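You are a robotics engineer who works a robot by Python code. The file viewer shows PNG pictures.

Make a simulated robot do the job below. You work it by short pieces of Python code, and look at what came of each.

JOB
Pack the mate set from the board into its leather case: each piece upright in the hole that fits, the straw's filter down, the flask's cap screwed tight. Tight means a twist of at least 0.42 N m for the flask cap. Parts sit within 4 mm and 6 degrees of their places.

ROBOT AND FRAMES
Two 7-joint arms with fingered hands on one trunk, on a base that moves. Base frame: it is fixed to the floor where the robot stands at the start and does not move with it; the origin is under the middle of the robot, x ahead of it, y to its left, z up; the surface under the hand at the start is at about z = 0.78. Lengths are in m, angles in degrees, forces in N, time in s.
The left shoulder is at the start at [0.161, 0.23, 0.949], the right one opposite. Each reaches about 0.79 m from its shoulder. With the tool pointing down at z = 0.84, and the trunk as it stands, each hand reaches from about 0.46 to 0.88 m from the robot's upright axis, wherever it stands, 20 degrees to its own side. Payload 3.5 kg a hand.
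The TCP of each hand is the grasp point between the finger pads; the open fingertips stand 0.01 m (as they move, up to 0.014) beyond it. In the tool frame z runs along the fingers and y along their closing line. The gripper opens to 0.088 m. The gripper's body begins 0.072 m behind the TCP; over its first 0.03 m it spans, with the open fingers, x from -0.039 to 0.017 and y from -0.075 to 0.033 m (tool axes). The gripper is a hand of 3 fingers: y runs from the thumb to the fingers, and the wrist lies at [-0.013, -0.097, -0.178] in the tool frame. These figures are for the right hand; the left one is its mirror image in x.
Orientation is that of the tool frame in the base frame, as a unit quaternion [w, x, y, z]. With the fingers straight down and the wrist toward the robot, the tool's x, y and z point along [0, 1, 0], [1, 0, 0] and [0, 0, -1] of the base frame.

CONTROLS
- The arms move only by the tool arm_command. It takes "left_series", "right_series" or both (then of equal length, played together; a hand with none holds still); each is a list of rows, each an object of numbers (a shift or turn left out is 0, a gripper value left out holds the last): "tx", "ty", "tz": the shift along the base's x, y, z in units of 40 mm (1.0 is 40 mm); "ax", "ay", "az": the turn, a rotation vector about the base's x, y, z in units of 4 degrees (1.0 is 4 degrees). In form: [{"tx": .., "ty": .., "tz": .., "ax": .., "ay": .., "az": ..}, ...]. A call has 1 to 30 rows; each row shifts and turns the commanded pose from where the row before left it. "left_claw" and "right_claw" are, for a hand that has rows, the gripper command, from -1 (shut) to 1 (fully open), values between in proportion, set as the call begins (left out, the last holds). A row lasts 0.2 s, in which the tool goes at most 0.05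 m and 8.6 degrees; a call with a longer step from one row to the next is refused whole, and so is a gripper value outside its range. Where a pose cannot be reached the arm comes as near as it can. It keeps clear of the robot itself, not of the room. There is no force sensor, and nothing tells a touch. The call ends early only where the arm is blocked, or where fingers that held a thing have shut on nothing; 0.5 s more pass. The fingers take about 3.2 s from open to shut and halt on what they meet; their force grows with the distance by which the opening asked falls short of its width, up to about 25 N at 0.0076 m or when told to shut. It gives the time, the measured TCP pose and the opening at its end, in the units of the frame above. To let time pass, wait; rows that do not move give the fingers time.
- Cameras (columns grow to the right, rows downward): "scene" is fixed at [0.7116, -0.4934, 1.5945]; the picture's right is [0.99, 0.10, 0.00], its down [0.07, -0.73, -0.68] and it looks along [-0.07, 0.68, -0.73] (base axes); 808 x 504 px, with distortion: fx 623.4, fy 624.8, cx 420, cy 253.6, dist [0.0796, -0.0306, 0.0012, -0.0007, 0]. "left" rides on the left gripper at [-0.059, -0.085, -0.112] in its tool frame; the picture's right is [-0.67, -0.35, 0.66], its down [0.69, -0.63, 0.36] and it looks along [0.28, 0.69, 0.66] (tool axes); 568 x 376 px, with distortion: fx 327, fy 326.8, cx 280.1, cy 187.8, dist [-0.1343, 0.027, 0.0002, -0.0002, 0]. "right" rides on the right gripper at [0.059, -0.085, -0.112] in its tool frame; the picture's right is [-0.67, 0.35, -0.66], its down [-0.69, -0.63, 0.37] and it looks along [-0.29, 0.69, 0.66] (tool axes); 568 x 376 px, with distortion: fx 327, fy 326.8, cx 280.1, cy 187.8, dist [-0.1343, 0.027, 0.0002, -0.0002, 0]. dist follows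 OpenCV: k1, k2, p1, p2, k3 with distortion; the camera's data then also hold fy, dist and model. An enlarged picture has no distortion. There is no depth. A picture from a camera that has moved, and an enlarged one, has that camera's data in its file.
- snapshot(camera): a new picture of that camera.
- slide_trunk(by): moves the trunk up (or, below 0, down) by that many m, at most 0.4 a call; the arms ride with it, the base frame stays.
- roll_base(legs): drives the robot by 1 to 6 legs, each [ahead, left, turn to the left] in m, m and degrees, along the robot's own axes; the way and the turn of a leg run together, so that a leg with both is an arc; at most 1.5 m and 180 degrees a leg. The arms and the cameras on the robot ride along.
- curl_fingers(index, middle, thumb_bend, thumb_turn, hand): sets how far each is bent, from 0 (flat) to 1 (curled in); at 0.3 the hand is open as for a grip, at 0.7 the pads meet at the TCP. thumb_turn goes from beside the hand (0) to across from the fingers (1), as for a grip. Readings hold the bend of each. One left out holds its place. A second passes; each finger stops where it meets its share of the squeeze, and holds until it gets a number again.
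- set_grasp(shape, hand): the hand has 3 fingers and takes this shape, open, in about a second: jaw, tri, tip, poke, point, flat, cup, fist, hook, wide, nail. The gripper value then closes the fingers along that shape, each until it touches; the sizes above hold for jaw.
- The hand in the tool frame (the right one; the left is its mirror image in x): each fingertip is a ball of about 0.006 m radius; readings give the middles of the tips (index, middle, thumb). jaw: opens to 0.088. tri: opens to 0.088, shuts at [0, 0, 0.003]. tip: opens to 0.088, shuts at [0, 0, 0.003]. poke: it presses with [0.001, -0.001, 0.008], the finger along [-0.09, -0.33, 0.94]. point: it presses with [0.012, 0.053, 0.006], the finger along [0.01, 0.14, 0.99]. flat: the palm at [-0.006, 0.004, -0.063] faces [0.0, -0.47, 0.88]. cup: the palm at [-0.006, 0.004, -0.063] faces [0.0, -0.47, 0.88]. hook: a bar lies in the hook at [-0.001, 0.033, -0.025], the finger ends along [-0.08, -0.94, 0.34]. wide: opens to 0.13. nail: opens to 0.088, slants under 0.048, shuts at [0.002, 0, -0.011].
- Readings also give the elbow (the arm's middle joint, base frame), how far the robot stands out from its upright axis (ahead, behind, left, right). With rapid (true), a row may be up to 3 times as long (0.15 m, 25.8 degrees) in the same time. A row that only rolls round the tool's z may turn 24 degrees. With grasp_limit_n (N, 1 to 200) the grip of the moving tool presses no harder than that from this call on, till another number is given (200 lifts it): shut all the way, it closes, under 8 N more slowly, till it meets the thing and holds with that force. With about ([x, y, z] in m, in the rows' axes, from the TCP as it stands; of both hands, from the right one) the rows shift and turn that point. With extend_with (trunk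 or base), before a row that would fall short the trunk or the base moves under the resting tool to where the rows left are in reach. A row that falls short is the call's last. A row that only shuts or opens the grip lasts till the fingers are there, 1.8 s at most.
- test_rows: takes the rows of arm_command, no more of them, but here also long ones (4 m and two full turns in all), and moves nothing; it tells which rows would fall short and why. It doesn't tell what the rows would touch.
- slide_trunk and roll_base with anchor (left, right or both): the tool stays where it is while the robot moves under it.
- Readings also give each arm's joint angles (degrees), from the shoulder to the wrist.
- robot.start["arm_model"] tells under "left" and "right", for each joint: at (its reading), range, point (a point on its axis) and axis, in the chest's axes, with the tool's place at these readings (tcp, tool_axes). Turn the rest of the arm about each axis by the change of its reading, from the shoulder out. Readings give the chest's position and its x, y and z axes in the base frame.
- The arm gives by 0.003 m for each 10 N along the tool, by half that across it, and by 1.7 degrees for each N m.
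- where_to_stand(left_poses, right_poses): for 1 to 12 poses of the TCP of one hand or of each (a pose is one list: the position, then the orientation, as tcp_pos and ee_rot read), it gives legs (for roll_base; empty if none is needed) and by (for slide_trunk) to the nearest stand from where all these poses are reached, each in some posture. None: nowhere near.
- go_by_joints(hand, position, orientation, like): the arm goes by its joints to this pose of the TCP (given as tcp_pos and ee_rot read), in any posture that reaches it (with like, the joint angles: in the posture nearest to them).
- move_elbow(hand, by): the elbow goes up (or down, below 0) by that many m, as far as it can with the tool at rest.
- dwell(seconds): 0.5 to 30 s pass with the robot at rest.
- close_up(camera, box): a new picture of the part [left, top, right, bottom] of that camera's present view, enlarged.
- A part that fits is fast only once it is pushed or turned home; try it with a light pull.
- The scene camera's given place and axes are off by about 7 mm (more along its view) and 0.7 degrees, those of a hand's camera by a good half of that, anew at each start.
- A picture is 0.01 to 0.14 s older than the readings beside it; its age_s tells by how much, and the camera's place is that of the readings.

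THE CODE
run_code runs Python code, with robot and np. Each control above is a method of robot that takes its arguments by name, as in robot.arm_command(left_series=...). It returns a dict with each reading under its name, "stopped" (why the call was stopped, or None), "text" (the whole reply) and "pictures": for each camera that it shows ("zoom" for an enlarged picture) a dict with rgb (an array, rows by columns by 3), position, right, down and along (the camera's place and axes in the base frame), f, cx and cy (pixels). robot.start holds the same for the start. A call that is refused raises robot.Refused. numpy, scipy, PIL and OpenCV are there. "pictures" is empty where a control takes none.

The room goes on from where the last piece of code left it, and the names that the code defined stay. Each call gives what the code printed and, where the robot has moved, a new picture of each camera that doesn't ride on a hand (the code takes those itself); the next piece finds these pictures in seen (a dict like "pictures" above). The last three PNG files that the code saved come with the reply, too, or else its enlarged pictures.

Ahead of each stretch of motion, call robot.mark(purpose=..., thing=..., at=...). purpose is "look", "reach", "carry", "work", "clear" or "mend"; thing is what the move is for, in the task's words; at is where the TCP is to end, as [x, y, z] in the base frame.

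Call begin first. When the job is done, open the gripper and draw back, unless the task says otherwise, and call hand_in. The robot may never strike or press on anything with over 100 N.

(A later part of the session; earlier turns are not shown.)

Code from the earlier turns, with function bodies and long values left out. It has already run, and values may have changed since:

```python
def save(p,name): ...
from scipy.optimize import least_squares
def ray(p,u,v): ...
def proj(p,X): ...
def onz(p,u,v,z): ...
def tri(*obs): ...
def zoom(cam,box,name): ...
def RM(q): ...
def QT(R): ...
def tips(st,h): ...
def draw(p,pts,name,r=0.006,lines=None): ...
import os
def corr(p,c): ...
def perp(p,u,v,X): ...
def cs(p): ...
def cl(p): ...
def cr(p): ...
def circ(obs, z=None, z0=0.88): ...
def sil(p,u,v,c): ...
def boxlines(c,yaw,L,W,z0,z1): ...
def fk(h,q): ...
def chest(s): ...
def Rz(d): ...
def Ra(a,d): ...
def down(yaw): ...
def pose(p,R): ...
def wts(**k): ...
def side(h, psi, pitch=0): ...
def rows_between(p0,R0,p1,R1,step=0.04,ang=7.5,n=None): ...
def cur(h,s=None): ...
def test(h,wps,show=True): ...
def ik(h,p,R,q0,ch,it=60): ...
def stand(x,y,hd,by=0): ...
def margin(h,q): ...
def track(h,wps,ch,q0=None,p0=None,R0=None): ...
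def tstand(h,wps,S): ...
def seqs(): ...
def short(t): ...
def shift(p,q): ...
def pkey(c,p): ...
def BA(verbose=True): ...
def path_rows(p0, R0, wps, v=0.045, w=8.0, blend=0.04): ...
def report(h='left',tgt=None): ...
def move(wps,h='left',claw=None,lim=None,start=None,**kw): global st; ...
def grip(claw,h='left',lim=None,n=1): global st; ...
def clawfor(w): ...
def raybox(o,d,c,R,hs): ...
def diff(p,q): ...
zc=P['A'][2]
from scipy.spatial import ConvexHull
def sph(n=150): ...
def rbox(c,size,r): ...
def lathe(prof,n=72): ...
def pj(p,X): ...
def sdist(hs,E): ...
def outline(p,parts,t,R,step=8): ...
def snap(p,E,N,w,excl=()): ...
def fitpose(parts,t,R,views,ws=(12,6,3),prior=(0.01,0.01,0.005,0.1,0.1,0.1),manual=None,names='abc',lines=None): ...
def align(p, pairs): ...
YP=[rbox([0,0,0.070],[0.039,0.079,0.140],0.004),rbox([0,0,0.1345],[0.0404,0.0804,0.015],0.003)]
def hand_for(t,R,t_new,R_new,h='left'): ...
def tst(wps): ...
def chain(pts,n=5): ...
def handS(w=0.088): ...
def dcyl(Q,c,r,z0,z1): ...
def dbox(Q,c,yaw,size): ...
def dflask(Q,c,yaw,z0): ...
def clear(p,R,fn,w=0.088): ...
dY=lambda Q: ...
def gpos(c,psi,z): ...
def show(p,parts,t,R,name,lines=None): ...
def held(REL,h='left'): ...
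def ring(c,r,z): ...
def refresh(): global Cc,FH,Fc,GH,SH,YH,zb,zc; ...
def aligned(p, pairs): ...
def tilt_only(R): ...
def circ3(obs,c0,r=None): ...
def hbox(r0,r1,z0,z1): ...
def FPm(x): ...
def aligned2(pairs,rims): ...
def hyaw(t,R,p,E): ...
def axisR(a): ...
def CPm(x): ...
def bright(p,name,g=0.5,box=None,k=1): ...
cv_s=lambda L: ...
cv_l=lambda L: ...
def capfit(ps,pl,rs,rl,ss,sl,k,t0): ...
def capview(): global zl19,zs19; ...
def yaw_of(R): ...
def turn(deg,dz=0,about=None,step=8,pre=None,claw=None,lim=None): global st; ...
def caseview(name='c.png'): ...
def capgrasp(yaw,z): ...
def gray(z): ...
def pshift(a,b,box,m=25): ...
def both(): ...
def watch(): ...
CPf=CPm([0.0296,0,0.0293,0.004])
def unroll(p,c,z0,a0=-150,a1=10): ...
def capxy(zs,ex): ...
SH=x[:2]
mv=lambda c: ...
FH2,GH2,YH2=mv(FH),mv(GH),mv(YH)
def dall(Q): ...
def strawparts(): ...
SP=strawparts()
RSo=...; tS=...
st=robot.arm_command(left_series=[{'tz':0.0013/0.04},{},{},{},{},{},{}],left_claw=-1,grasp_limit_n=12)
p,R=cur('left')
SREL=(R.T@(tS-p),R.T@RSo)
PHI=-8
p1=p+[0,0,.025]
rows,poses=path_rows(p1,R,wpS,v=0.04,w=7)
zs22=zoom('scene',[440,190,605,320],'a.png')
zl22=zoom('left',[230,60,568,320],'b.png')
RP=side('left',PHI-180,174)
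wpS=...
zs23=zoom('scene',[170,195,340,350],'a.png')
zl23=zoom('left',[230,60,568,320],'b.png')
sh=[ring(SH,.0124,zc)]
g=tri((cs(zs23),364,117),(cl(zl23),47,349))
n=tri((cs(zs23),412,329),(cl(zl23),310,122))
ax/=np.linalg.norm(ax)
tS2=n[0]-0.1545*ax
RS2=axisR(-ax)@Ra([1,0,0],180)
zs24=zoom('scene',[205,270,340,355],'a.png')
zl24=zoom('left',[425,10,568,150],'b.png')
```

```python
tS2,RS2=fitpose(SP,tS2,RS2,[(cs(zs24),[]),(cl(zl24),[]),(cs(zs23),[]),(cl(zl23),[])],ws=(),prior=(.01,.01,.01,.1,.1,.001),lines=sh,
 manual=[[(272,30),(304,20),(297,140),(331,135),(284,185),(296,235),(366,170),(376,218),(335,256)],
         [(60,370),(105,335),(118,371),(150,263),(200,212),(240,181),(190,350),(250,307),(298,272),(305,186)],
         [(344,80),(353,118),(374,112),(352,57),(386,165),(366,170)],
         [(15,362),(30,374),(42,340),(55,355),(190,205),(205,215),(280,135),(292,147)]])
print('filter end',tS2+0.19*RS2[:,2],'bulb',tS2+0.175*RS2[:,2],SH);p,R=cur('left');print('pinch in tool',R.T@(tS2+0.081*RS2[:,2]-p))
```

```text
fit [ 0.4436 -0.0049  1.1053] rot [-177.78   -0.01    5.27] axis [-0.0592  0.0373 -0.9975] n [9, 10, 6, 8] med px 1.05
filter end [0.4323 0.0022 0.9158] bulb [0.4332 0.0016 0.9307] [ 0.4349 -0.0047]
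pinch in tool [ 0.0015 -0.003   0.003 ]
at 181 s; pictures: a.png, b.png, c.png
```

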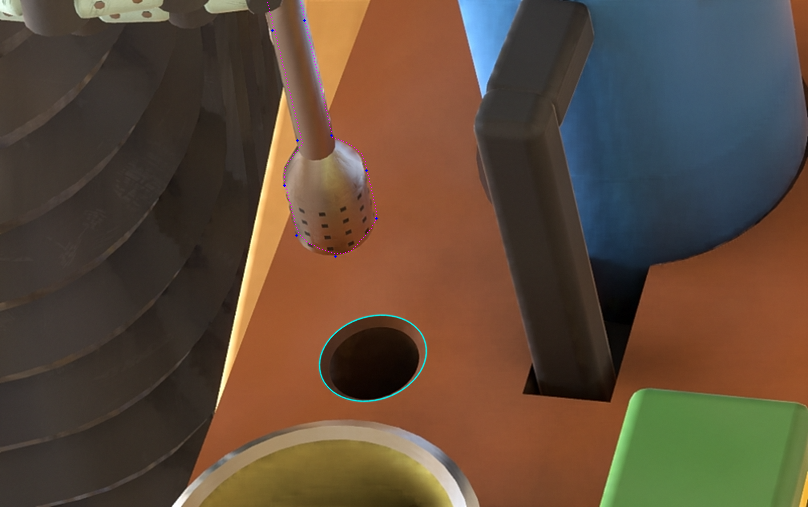

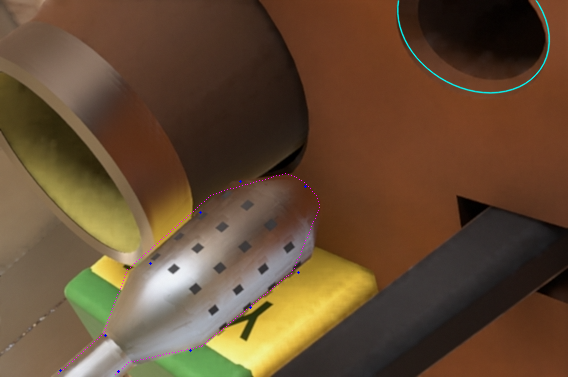

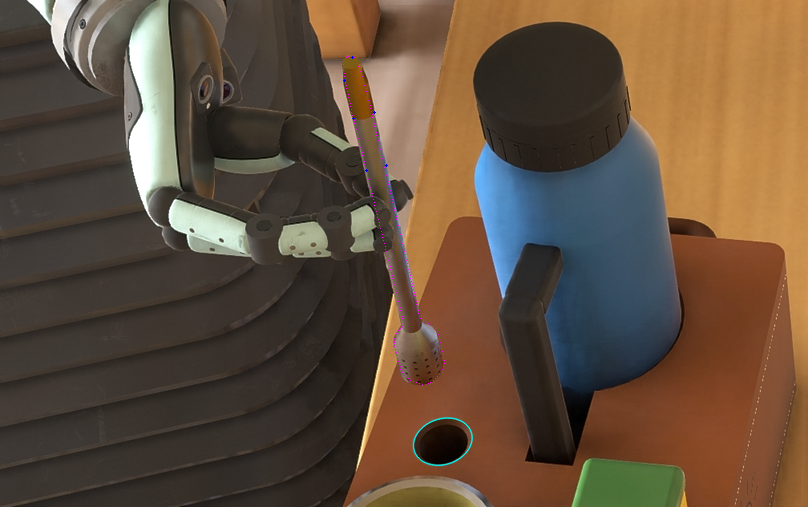

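```python
SP=[lathe([(0.002,0),(0.0033,0.008),(0.0036,0.025),(0.0036,0.155)],24),lathe([(0.0036,0.154),(0.0093,0.164),(0.0093,0.182),(0.004,0.190)],24)]
p,R=cur('left');tS2=tS2+[0.0003,0.0002,0];SREL=(R.T@(tS2-p),R.T@RS2)
Rup=axisR(-RS2[:,2]).T@RS2
a=hand_for(tS2,RS2,[*SH,0.895+0.19],Rup);b=hand_for(tS2,RS2,[*SH,0.883+0.19],Rup);c=hand_for(tS2,RS2,[*SH,0.795+0.19],Rup)
print(tst([a,b,c]),c[0],clear(*c,dall,.03))
move([a+(0.01,),b+(0.006,)])
zs24=zoom('scene',[205,270,340,355],'a.png');zl24=zoom('left',[425,40,568,150],'b.png');os.remove('c.png')
show(cs(zs24),SP,*held(SREL),'a.png',sh);show(cl(zl24),SP,*held(SREL),'b.png',sh);t_,R_=held(SREL);print(t_+.19*R_[:,2],R_[:,2],SH)
```

```text
ok [ 0.4312 -0.0075  0.9027] 0.0082
t 183.3 stopped None tcp [ 0.432  -0.0071  0.9919] w 0.0035 q [116.3, 25.6, -139.5, 128.1, 95.1, -151.9, 143.8] elbow [0.3901, 0.1006, 1.2726]
  err mm [0.8 0.4 1.2] deg [ 0.54  0.34 -0.17]
  tips [[-0.0054, 0.0053, 0.0042], [0.0094, 0.007, 0.0034], [0.0001, -0.0105, 0.0018]] bend [0.69, 0.69, 0.66, 1.0] chest [0.0502, 0.3333, 1.1674]
   left joints allow a turn about the tool's z of [170.0, -10.0]
[ 0.4351 -0.0033  0.8842] [-0.0059  0.0094 -0.9999] [ 0.4349 -0.0047]
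at 183 s; pictures: scene, a.png, b.png
```

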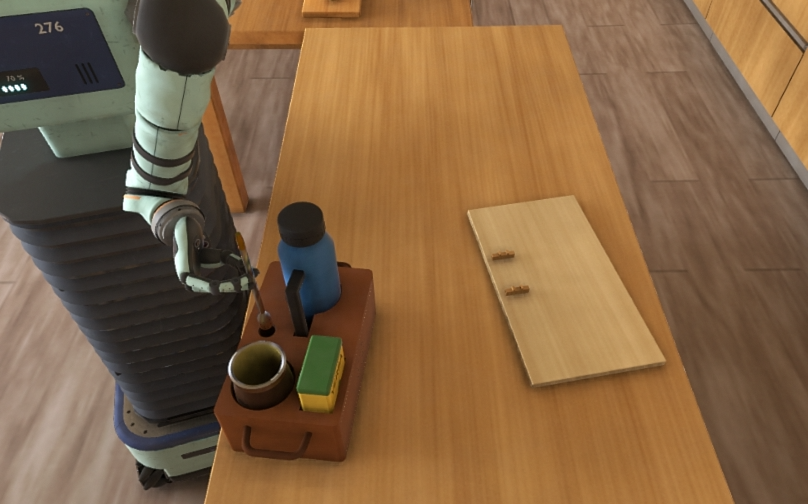

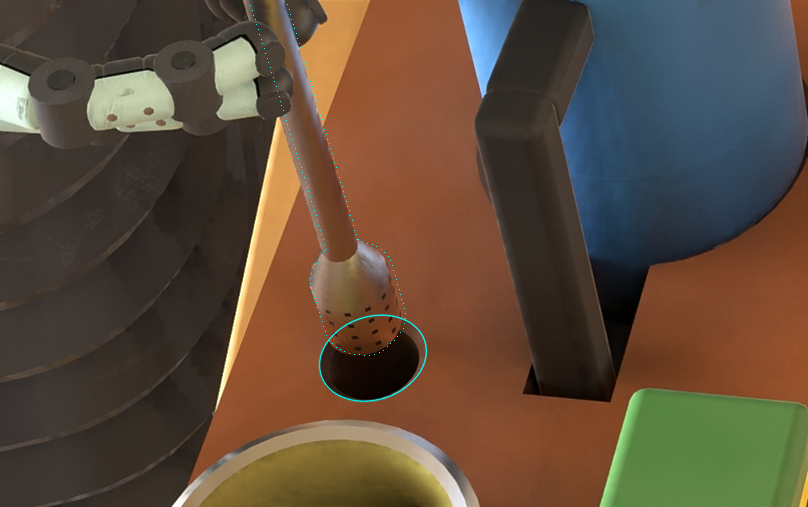

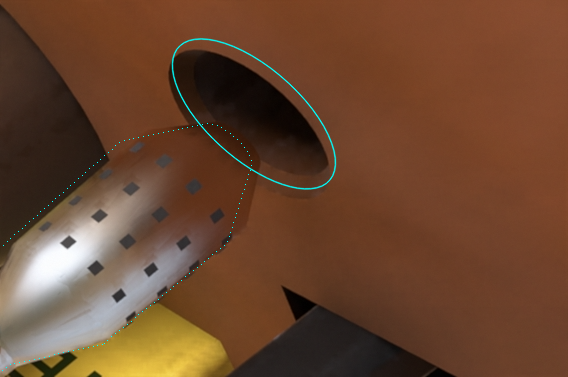

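```python
p,R=cur('left')
move([(p+[0,-0.0012,-0.004],R,0.004),(p+[0,-0.0010,-0.018],R,0.006),(p+[0,-0.0008,-0.055],R,0.012)])
zs24=zoom('scene',[195,255,340,355],'a.png');zl24=zoom('left',[230,60,568,320],'b.png')
show(cs(zs24),SP,*held(SREL),'a.png',sh);show(cl(zl24),SP,*held(SREL),'b.png',sh);t_,R_=held(SREL);print(t_+.19*R_[:,2],R_[:,2],SH)
```

```text
t 185.4 stopped None tcp [ 0.4306 -0.0081  0.9364] w 0.0035 q [108.6, 19.3, -142.5, 120.4, 95.4, -152.6, 148.6] elbow [0.3783, 0.0823, 1.2215]
  err mm [-1.4 -0.2 -0.5] deg [0. 0. 0.]
  tips [[-0.0054, 0.0053, 0.0042], [0.0094, 0.007, 0.0034], [0.0001, -0.0105, 0.0018]] bend [0.69, 0.69, 0.66, 1.0] chest [0.0503, 0.3329, 1.1668]
   left joints allow a turn about the tool's z of [170.0, -10.0]
[ 0.4337 -0.0043  0.8287] [-0.0059  0.0094 -0.9999] [ 0.4349 -0.0047]
at 185 s; pictures: scene, a.png, b.png
```

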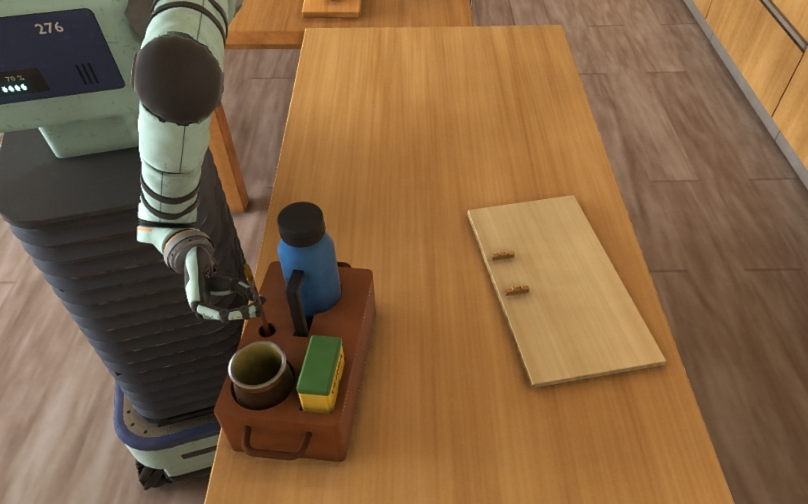

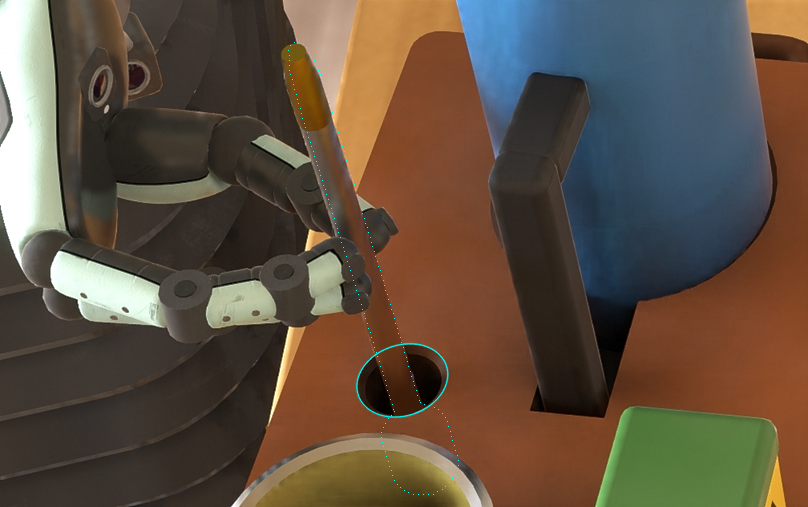

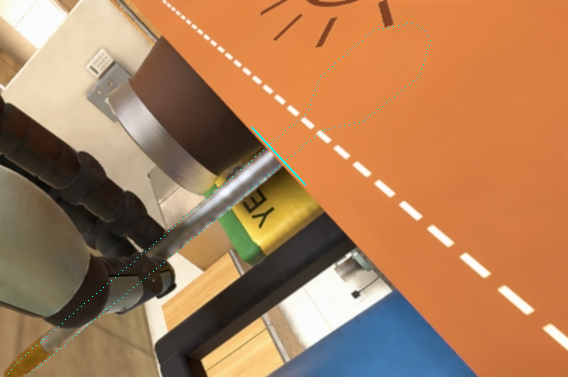

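```python
p,R=cur('left');tg=np.array([p[0]+0.0008,p[1],0.901]);print(clear(tg,R,dall,.03))
move([(tg+[0,0,0.012],R,0.009),(tg,R,0.005)])
zs24=zoom('scene',[195,255,340,355],'a.png');zl24=zoom('left',[200,100,538,376],'b.png')
show(cs(zs24),SP,*held(SREL),'a.png',sh);show(cl(zl24),SP,*held(SREL),'b.png',sh);t_,R_=held(SREL);print(t_+.19*R_[:,2],R_[:,2],SH)
```

```text
0.0065
t 187.5 stopped None tcp [ 0.4314 -0.0088  0.9008] w 0.0035 q [102.7, 16.6, -144.0, 114.4, 94.3, -153.2, 150.1] elbow [0.375, 0.0783, 1.1854]
  err mm [ 0.  -0.7 -0.2] deg [-0.57  0.04 -0.07]
  tips [[-0.0054, 0.0053, 0.0042], [0.0094, 0.007, 0.0034], [0.0001, -0.0105, 0.0018]] bend [0.69, 0.69, 0.66, 1.0] chest [0.0501, 0.3331, 1.1676]
   left joints allow a turn about the tool's z of [170.0, 0.0]
[ 0.4344 -0.0061  0.7931] [-0.0065 -0.0005 -1.    ] [ 0.4349 -0.0047]
at 187 s; pictures: scene, a.png, b.png
```

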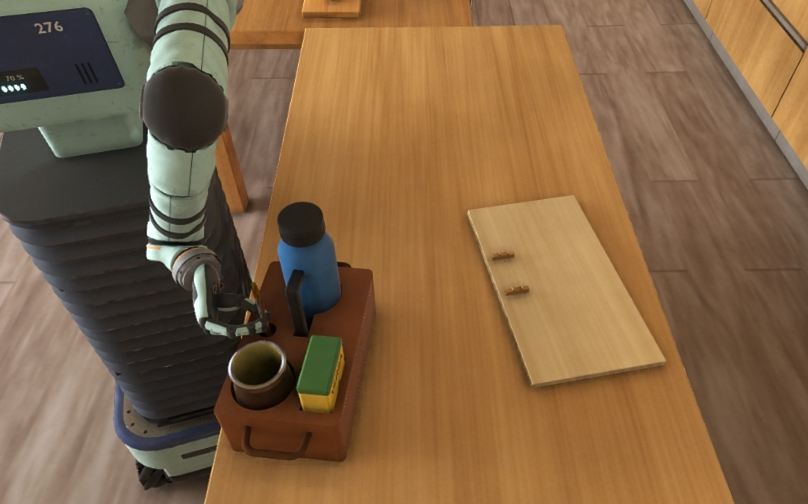

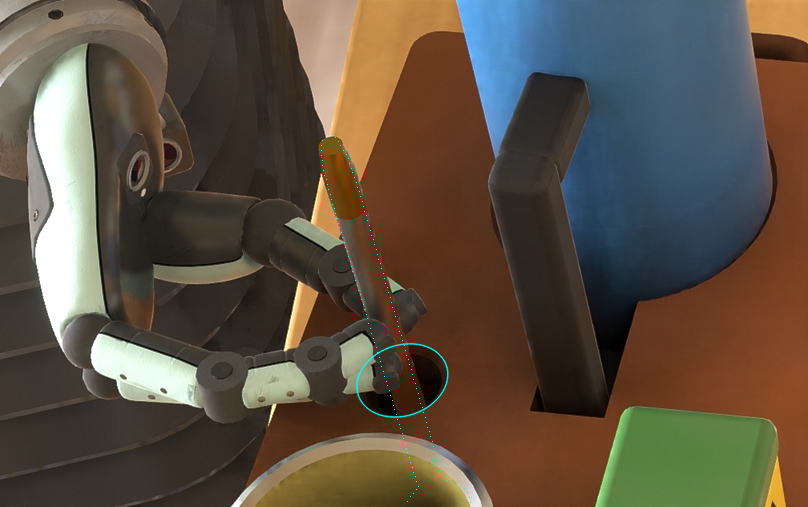

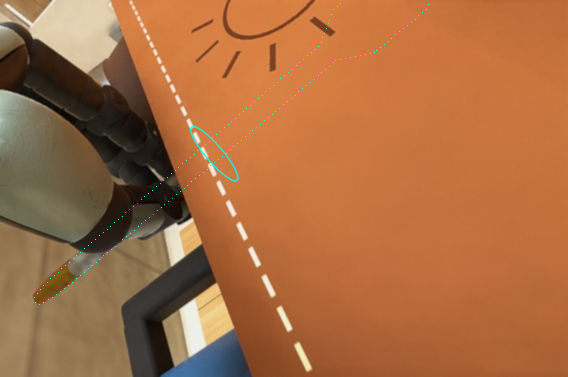

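```python
p,R=cur('left')
wp=[(p-0.032*R[:,2]+[0,0,0.02],R,0.012),(p-0.05*R[:,2]+[0,-0.005,0.10],R,0.03),(p-0.065*R[:,2]+[0,-0.03,0.21],Ra(R[:,1],-20)@R,0.04)]
print(tst([w[:2] for w in wp]),wp[-1][0],wp[-1][1][:,2])
rows,poses=path_rows(p,R,wp);print([clear(a,b,dall,.036) for a,b in poses])
robot.mark(purpose='clear',thing='straw',at=wp[-1][0].tolist())
grip(clawfor(0.034),n=3)
move(wp)
zs25=zoom('scene',[205,255,340,355],'a.png');zl25=robot.snapshot(camera='left')['pictures']['left'];save(zl25,'b.png')
```

```text
ok [ 0.3671 -0.0293  1.1134] [ 0.9137 -0.1461 -0.3793]
[0.0085, 0.0143, 0.022, 0.0319, 0.0417, 0.0608, 0.0674, 0.0829, 0.098, 0.116, 0.1231]
t 189.2 stopped None tcp [ 0.4315 -0.0087  0.9009] w 0.032 q [102.7, 16.7, -143.9, 114.4, 94.3, -153.2, 150.0] elbow [0.3745, 0.08, 1.1872]
  tips [[-0.005, 0.0227, 0.0029], [0.0084, 0.0227, 0.0028], [0.0007, -0.0234, 0.003]] bend [0.55, 0.55, 0.55, 1.0] chest [0.0501, 0.3332, 1.1676]
   left joints allow a turn about the tool's z of [170.0, 0.0]
t 191.9 stopped None tcp [ 0.3668 -0.0292  1.1153] w 0.032 q [128.9, 46.7, -109.5, 134.2, 92.6, -127.1, 105.3] elbow [0.4431, 0.1741, 1.3599]
  err mm [-0.3  0.1  1.9] deg [ 0.02  0.05 -0.25]
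  tips [[-0.005, 0.0227, 0.0029], [0.0084, 0.0227, 0.0028], [0.0007, -0.0234, 0.003]] bend [0.55, 0.55, 0.55, 1.0] chest [0.0502, 0.3331, 1.1671]
   left joints allow a turn about the tool's z of [130.0, -40.0]
at 192 s; pictures: scene, a.png, b.png
```

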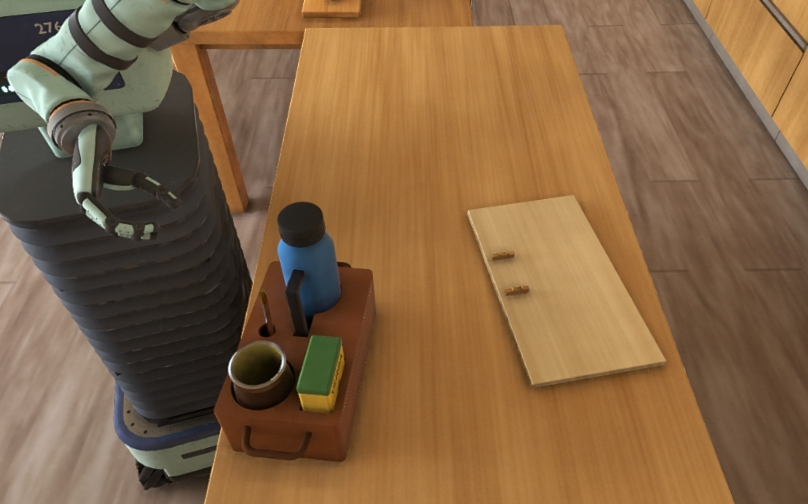

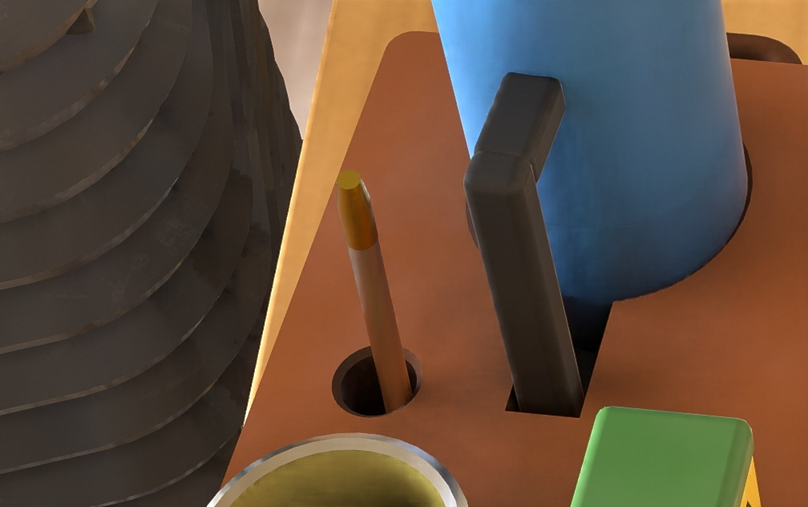

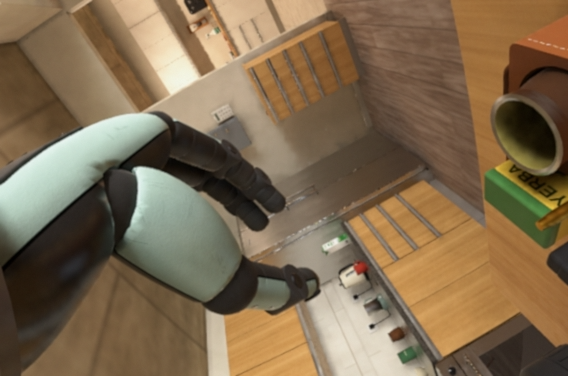

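```python
zl26=zoom('left',[473,175,568,255],'b.png');print(proj(cl(zl26),tri((cs(zs25),349,180),(cl(zl25),539,225))[0]))
zl27=zoom('left',[420,70,568,300],'c.png')
zs26=zoom('scene',[200,190,400,470],'a.png')
```

```text
[[370.8234 231.8839]]
at 192 s; pictures: b.png, c.png, a.png
```

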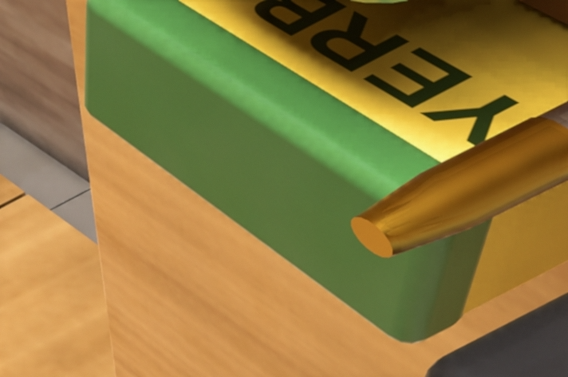

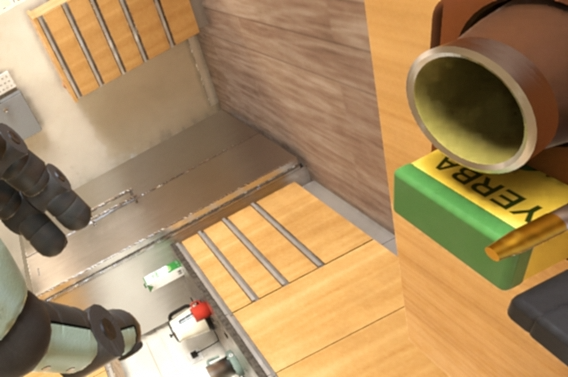

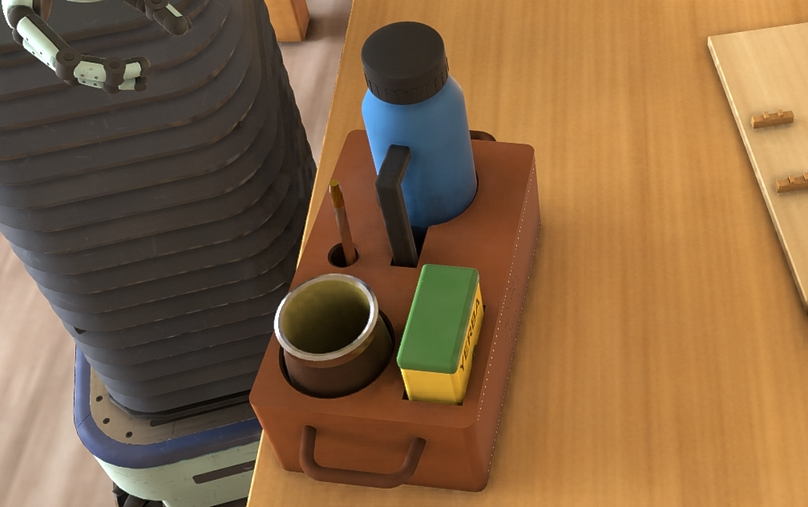

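```python
T,e=tri((cs(zs25),349,180),(cl(zl26),373,237));print('tip',T,e,'offset',T[:2]-SH)
def f(x):
    a=np.array([x[0],x[1],-1.]);a/=np.linalg.norm(a);t=T+x[2:5];R=axisR(-a)@Ra([1,0,0],180)
    r=[sdist([ConvexHull(pj(cs(zs25),SP[0]@R.T+t))],np.array([(348,250),(378,243),(360,303),(390,297),(371,347),(402,347),(411,393)],float)),
       0.3*sdist([ConvexHull(pj(cl(zl26),SP[0]@R.T+t))],np.array([(470,152),(530,120),(500,212),(560,184)],float)),x[2:5]/0.0005]
    return np.concatenate(r)
s=least_squares(f,[-.07,0.02,0,0,0],x_scale=[.01,.01,.001,.001,.001]);a=np.array([s.x[0],s.x[1],-1]);a/=np.linalg.norm(a)
print('lean',np.degrees(np.arccos(-a[2])),a,'filter end',T+s.x[2:]+.19*a,'at mouth',(T+a*(zc-T[2])/a[2])[:2]-SH,s.fun.round(1))
print('lean if filter centred',np.degrees(np.arcsin(np.linalg.norm(T[:2]-SH)/.19)),'worst',np.degrees(np.arcsin((np.linalg.norm(T[:2]-SH)+.002)/.19)))
zs27=zoom('scene',[215,325,365,425],'a.png');bright(zs27,'a.png',0.7)
zs28=zoom('scene',[225,195,400,345],'b.png');os.remove('c.png')
show(cs(zs28),[lathe([(0.038,0.095),(0.038,0.192),(0.0238,0.217)]),CPf[0]+[0,0,1.0068-0.7865]],[*FH2,0.7865],np.eye(3),'b.png',[ring(FH2,.0414,zc)])
```

```text
tip [ 0.448  -0.0121  0.9772] [0.0003, 0.0003] offset [ 0.0131 -0.0074]
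lean 6.495360306952394 [-0.0807  0.0793 -0.9936] filter end [0.4321 0.003  0.7885] at mouth [0.0052 0.0004] [ 1.4  0.9  1.9  0.8  1.3  1.6  0.4  0.9  1.5  1.8  1.5 -1.1  0.2  0.2]
lean if filter centred 4.5378753672584 worst 5.143150388166181
at 192 s; pictures: a.png, b.png
```

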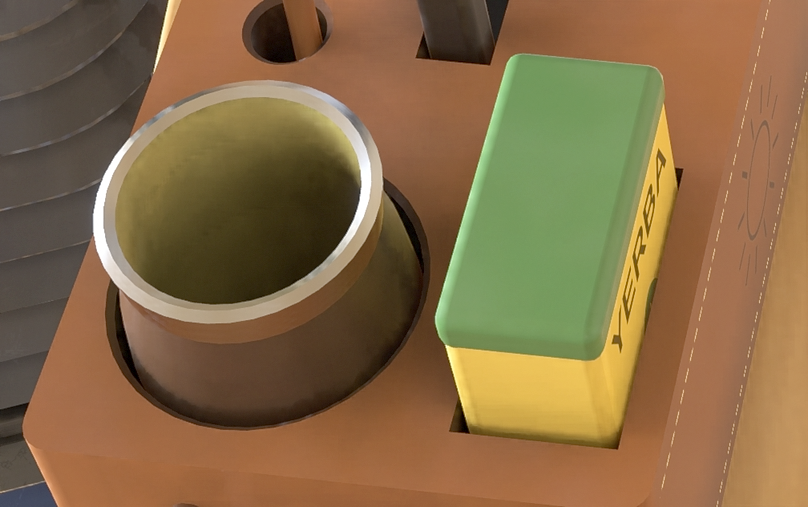

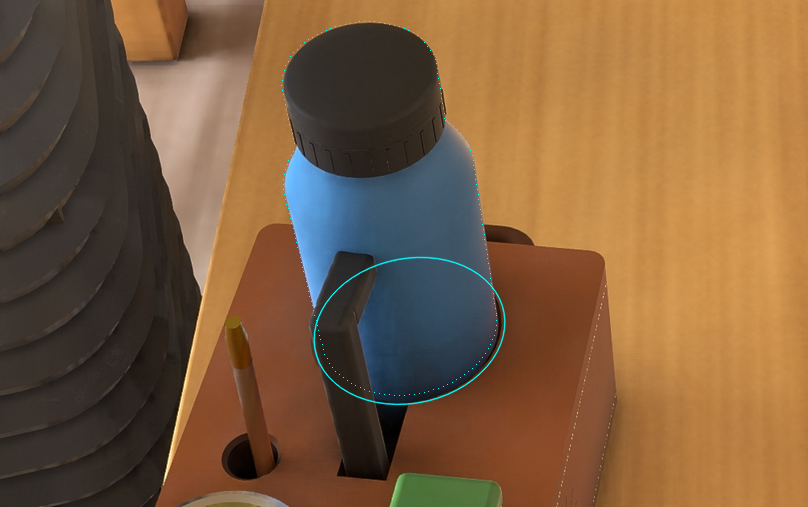

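```python
print('gourd rim',circ3([(cs(zs27),[(262,97),(200,110),(145,150),(118,205),(122,250),(155,290),(215,304),(285,287),(340,240),(360,185),(348,138),(310,106)]),(cl(zl27),[(445,54),(420,68),(414,98),(430,138),(465,162),(500,166),(522,148),(524,118),(505,80),(475,58)])],[*GH2,.917]))
print('gourd hole',circ([(cs(zs27),[(107,320),(125,375),(175,415),(240,430),(320,413),(385,365),(422,305),(429,250),(410,200)])],zc))
D2,C2,B2=[onz(cs(zs27),u,v,zc) for u,v in[(449,431),(618,449),(683,169)]];print('pack hole',(D2+B2)/2,np.degrees(np.arctan2(*(B2-C2)[1::-1]))-90)
tY,RYo=fitpose([YP[1]],[*YH2,.787],Rz(-1.3),[(cs(zs27),[]),(cl(zl27),[])],ws=(),prior=(.005,.005,.01,.02,.02,.05),manual=[[(530,55),(640,63),(497,105),(470,200),(443,290),(470,349),(570,358),(664,90)],[(396,190),(420,232),(460,260),(490,283)]]);print('pack top',tY+RYo[:,2]*.142)
grip(1.0)
z=zoom('scene',[205,255,340,355],'a.png');print('straw shift px',pshift(zs25,z,(330,165,385,260)));os.remove('b.png')
```

```text
gourd rim (array([ 0.4517, -0.0833,  0.9183]), array([-3.37, -0.22]), np.float64(0.0306), np.float64(0.00052))
gourd hole (array([ 0.4521, -0.0849,  0.0413,  0.8797]), 0.0003)
pack hole [ 0.5302 -0.0801  0.8797] -0.5482949869429206
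fit [ 0.5332 -0.0811  0.7861] rot [-1.28 -0.86 -0.22] axis [-0.015   0.0224  0.9996] n [8, 4] med px 0.61
pack top [ 0.5311 -0.0779  0.9281]
t 193.2 stopped None tcp [ 0.3669 -0.029   1.1151] w 0.0812 q [128.9, 46.6, -109.6, 134.2, 92.6, -127.2, 105.5] elbow [0.4431, 0.1741, 1.3599]
  tips [[-0.0056, 0.0484, 0.003], [0.0093, 0.0493, 0.0047], [-0.0002, -0.0497, 0.001]] bend [0.31, 0.3, 0.35, 0.98] chest [0.0503, 0.3333, 1.1671]
   left joints allow a turn about the tool's z of [130.0, -40.0]
straw shift px (0, 0)
at 194 s; pictures: scene, a.png
```

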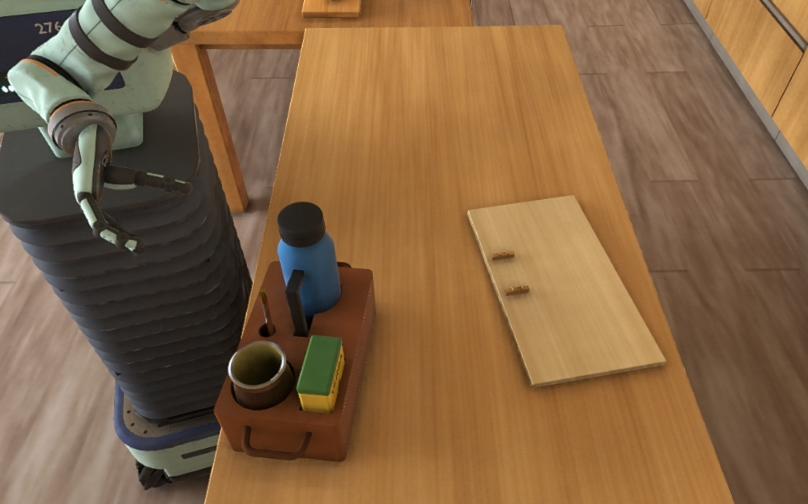

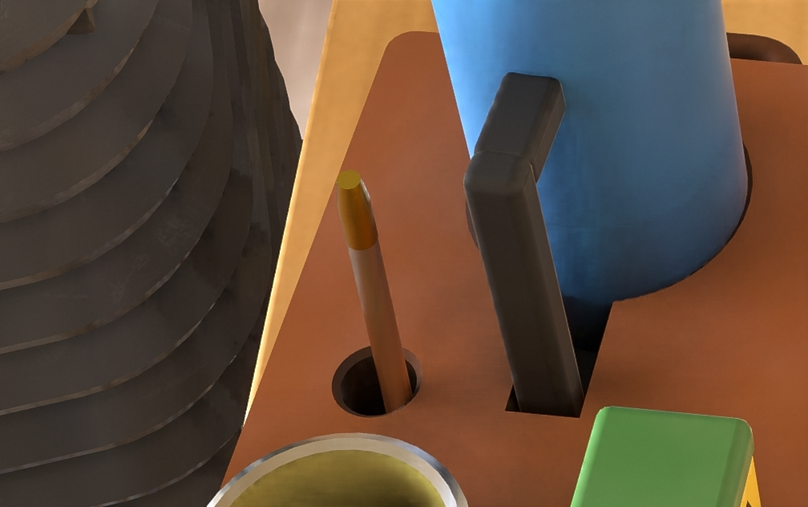

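Request:
hand_in()

```text
Handed in.
```

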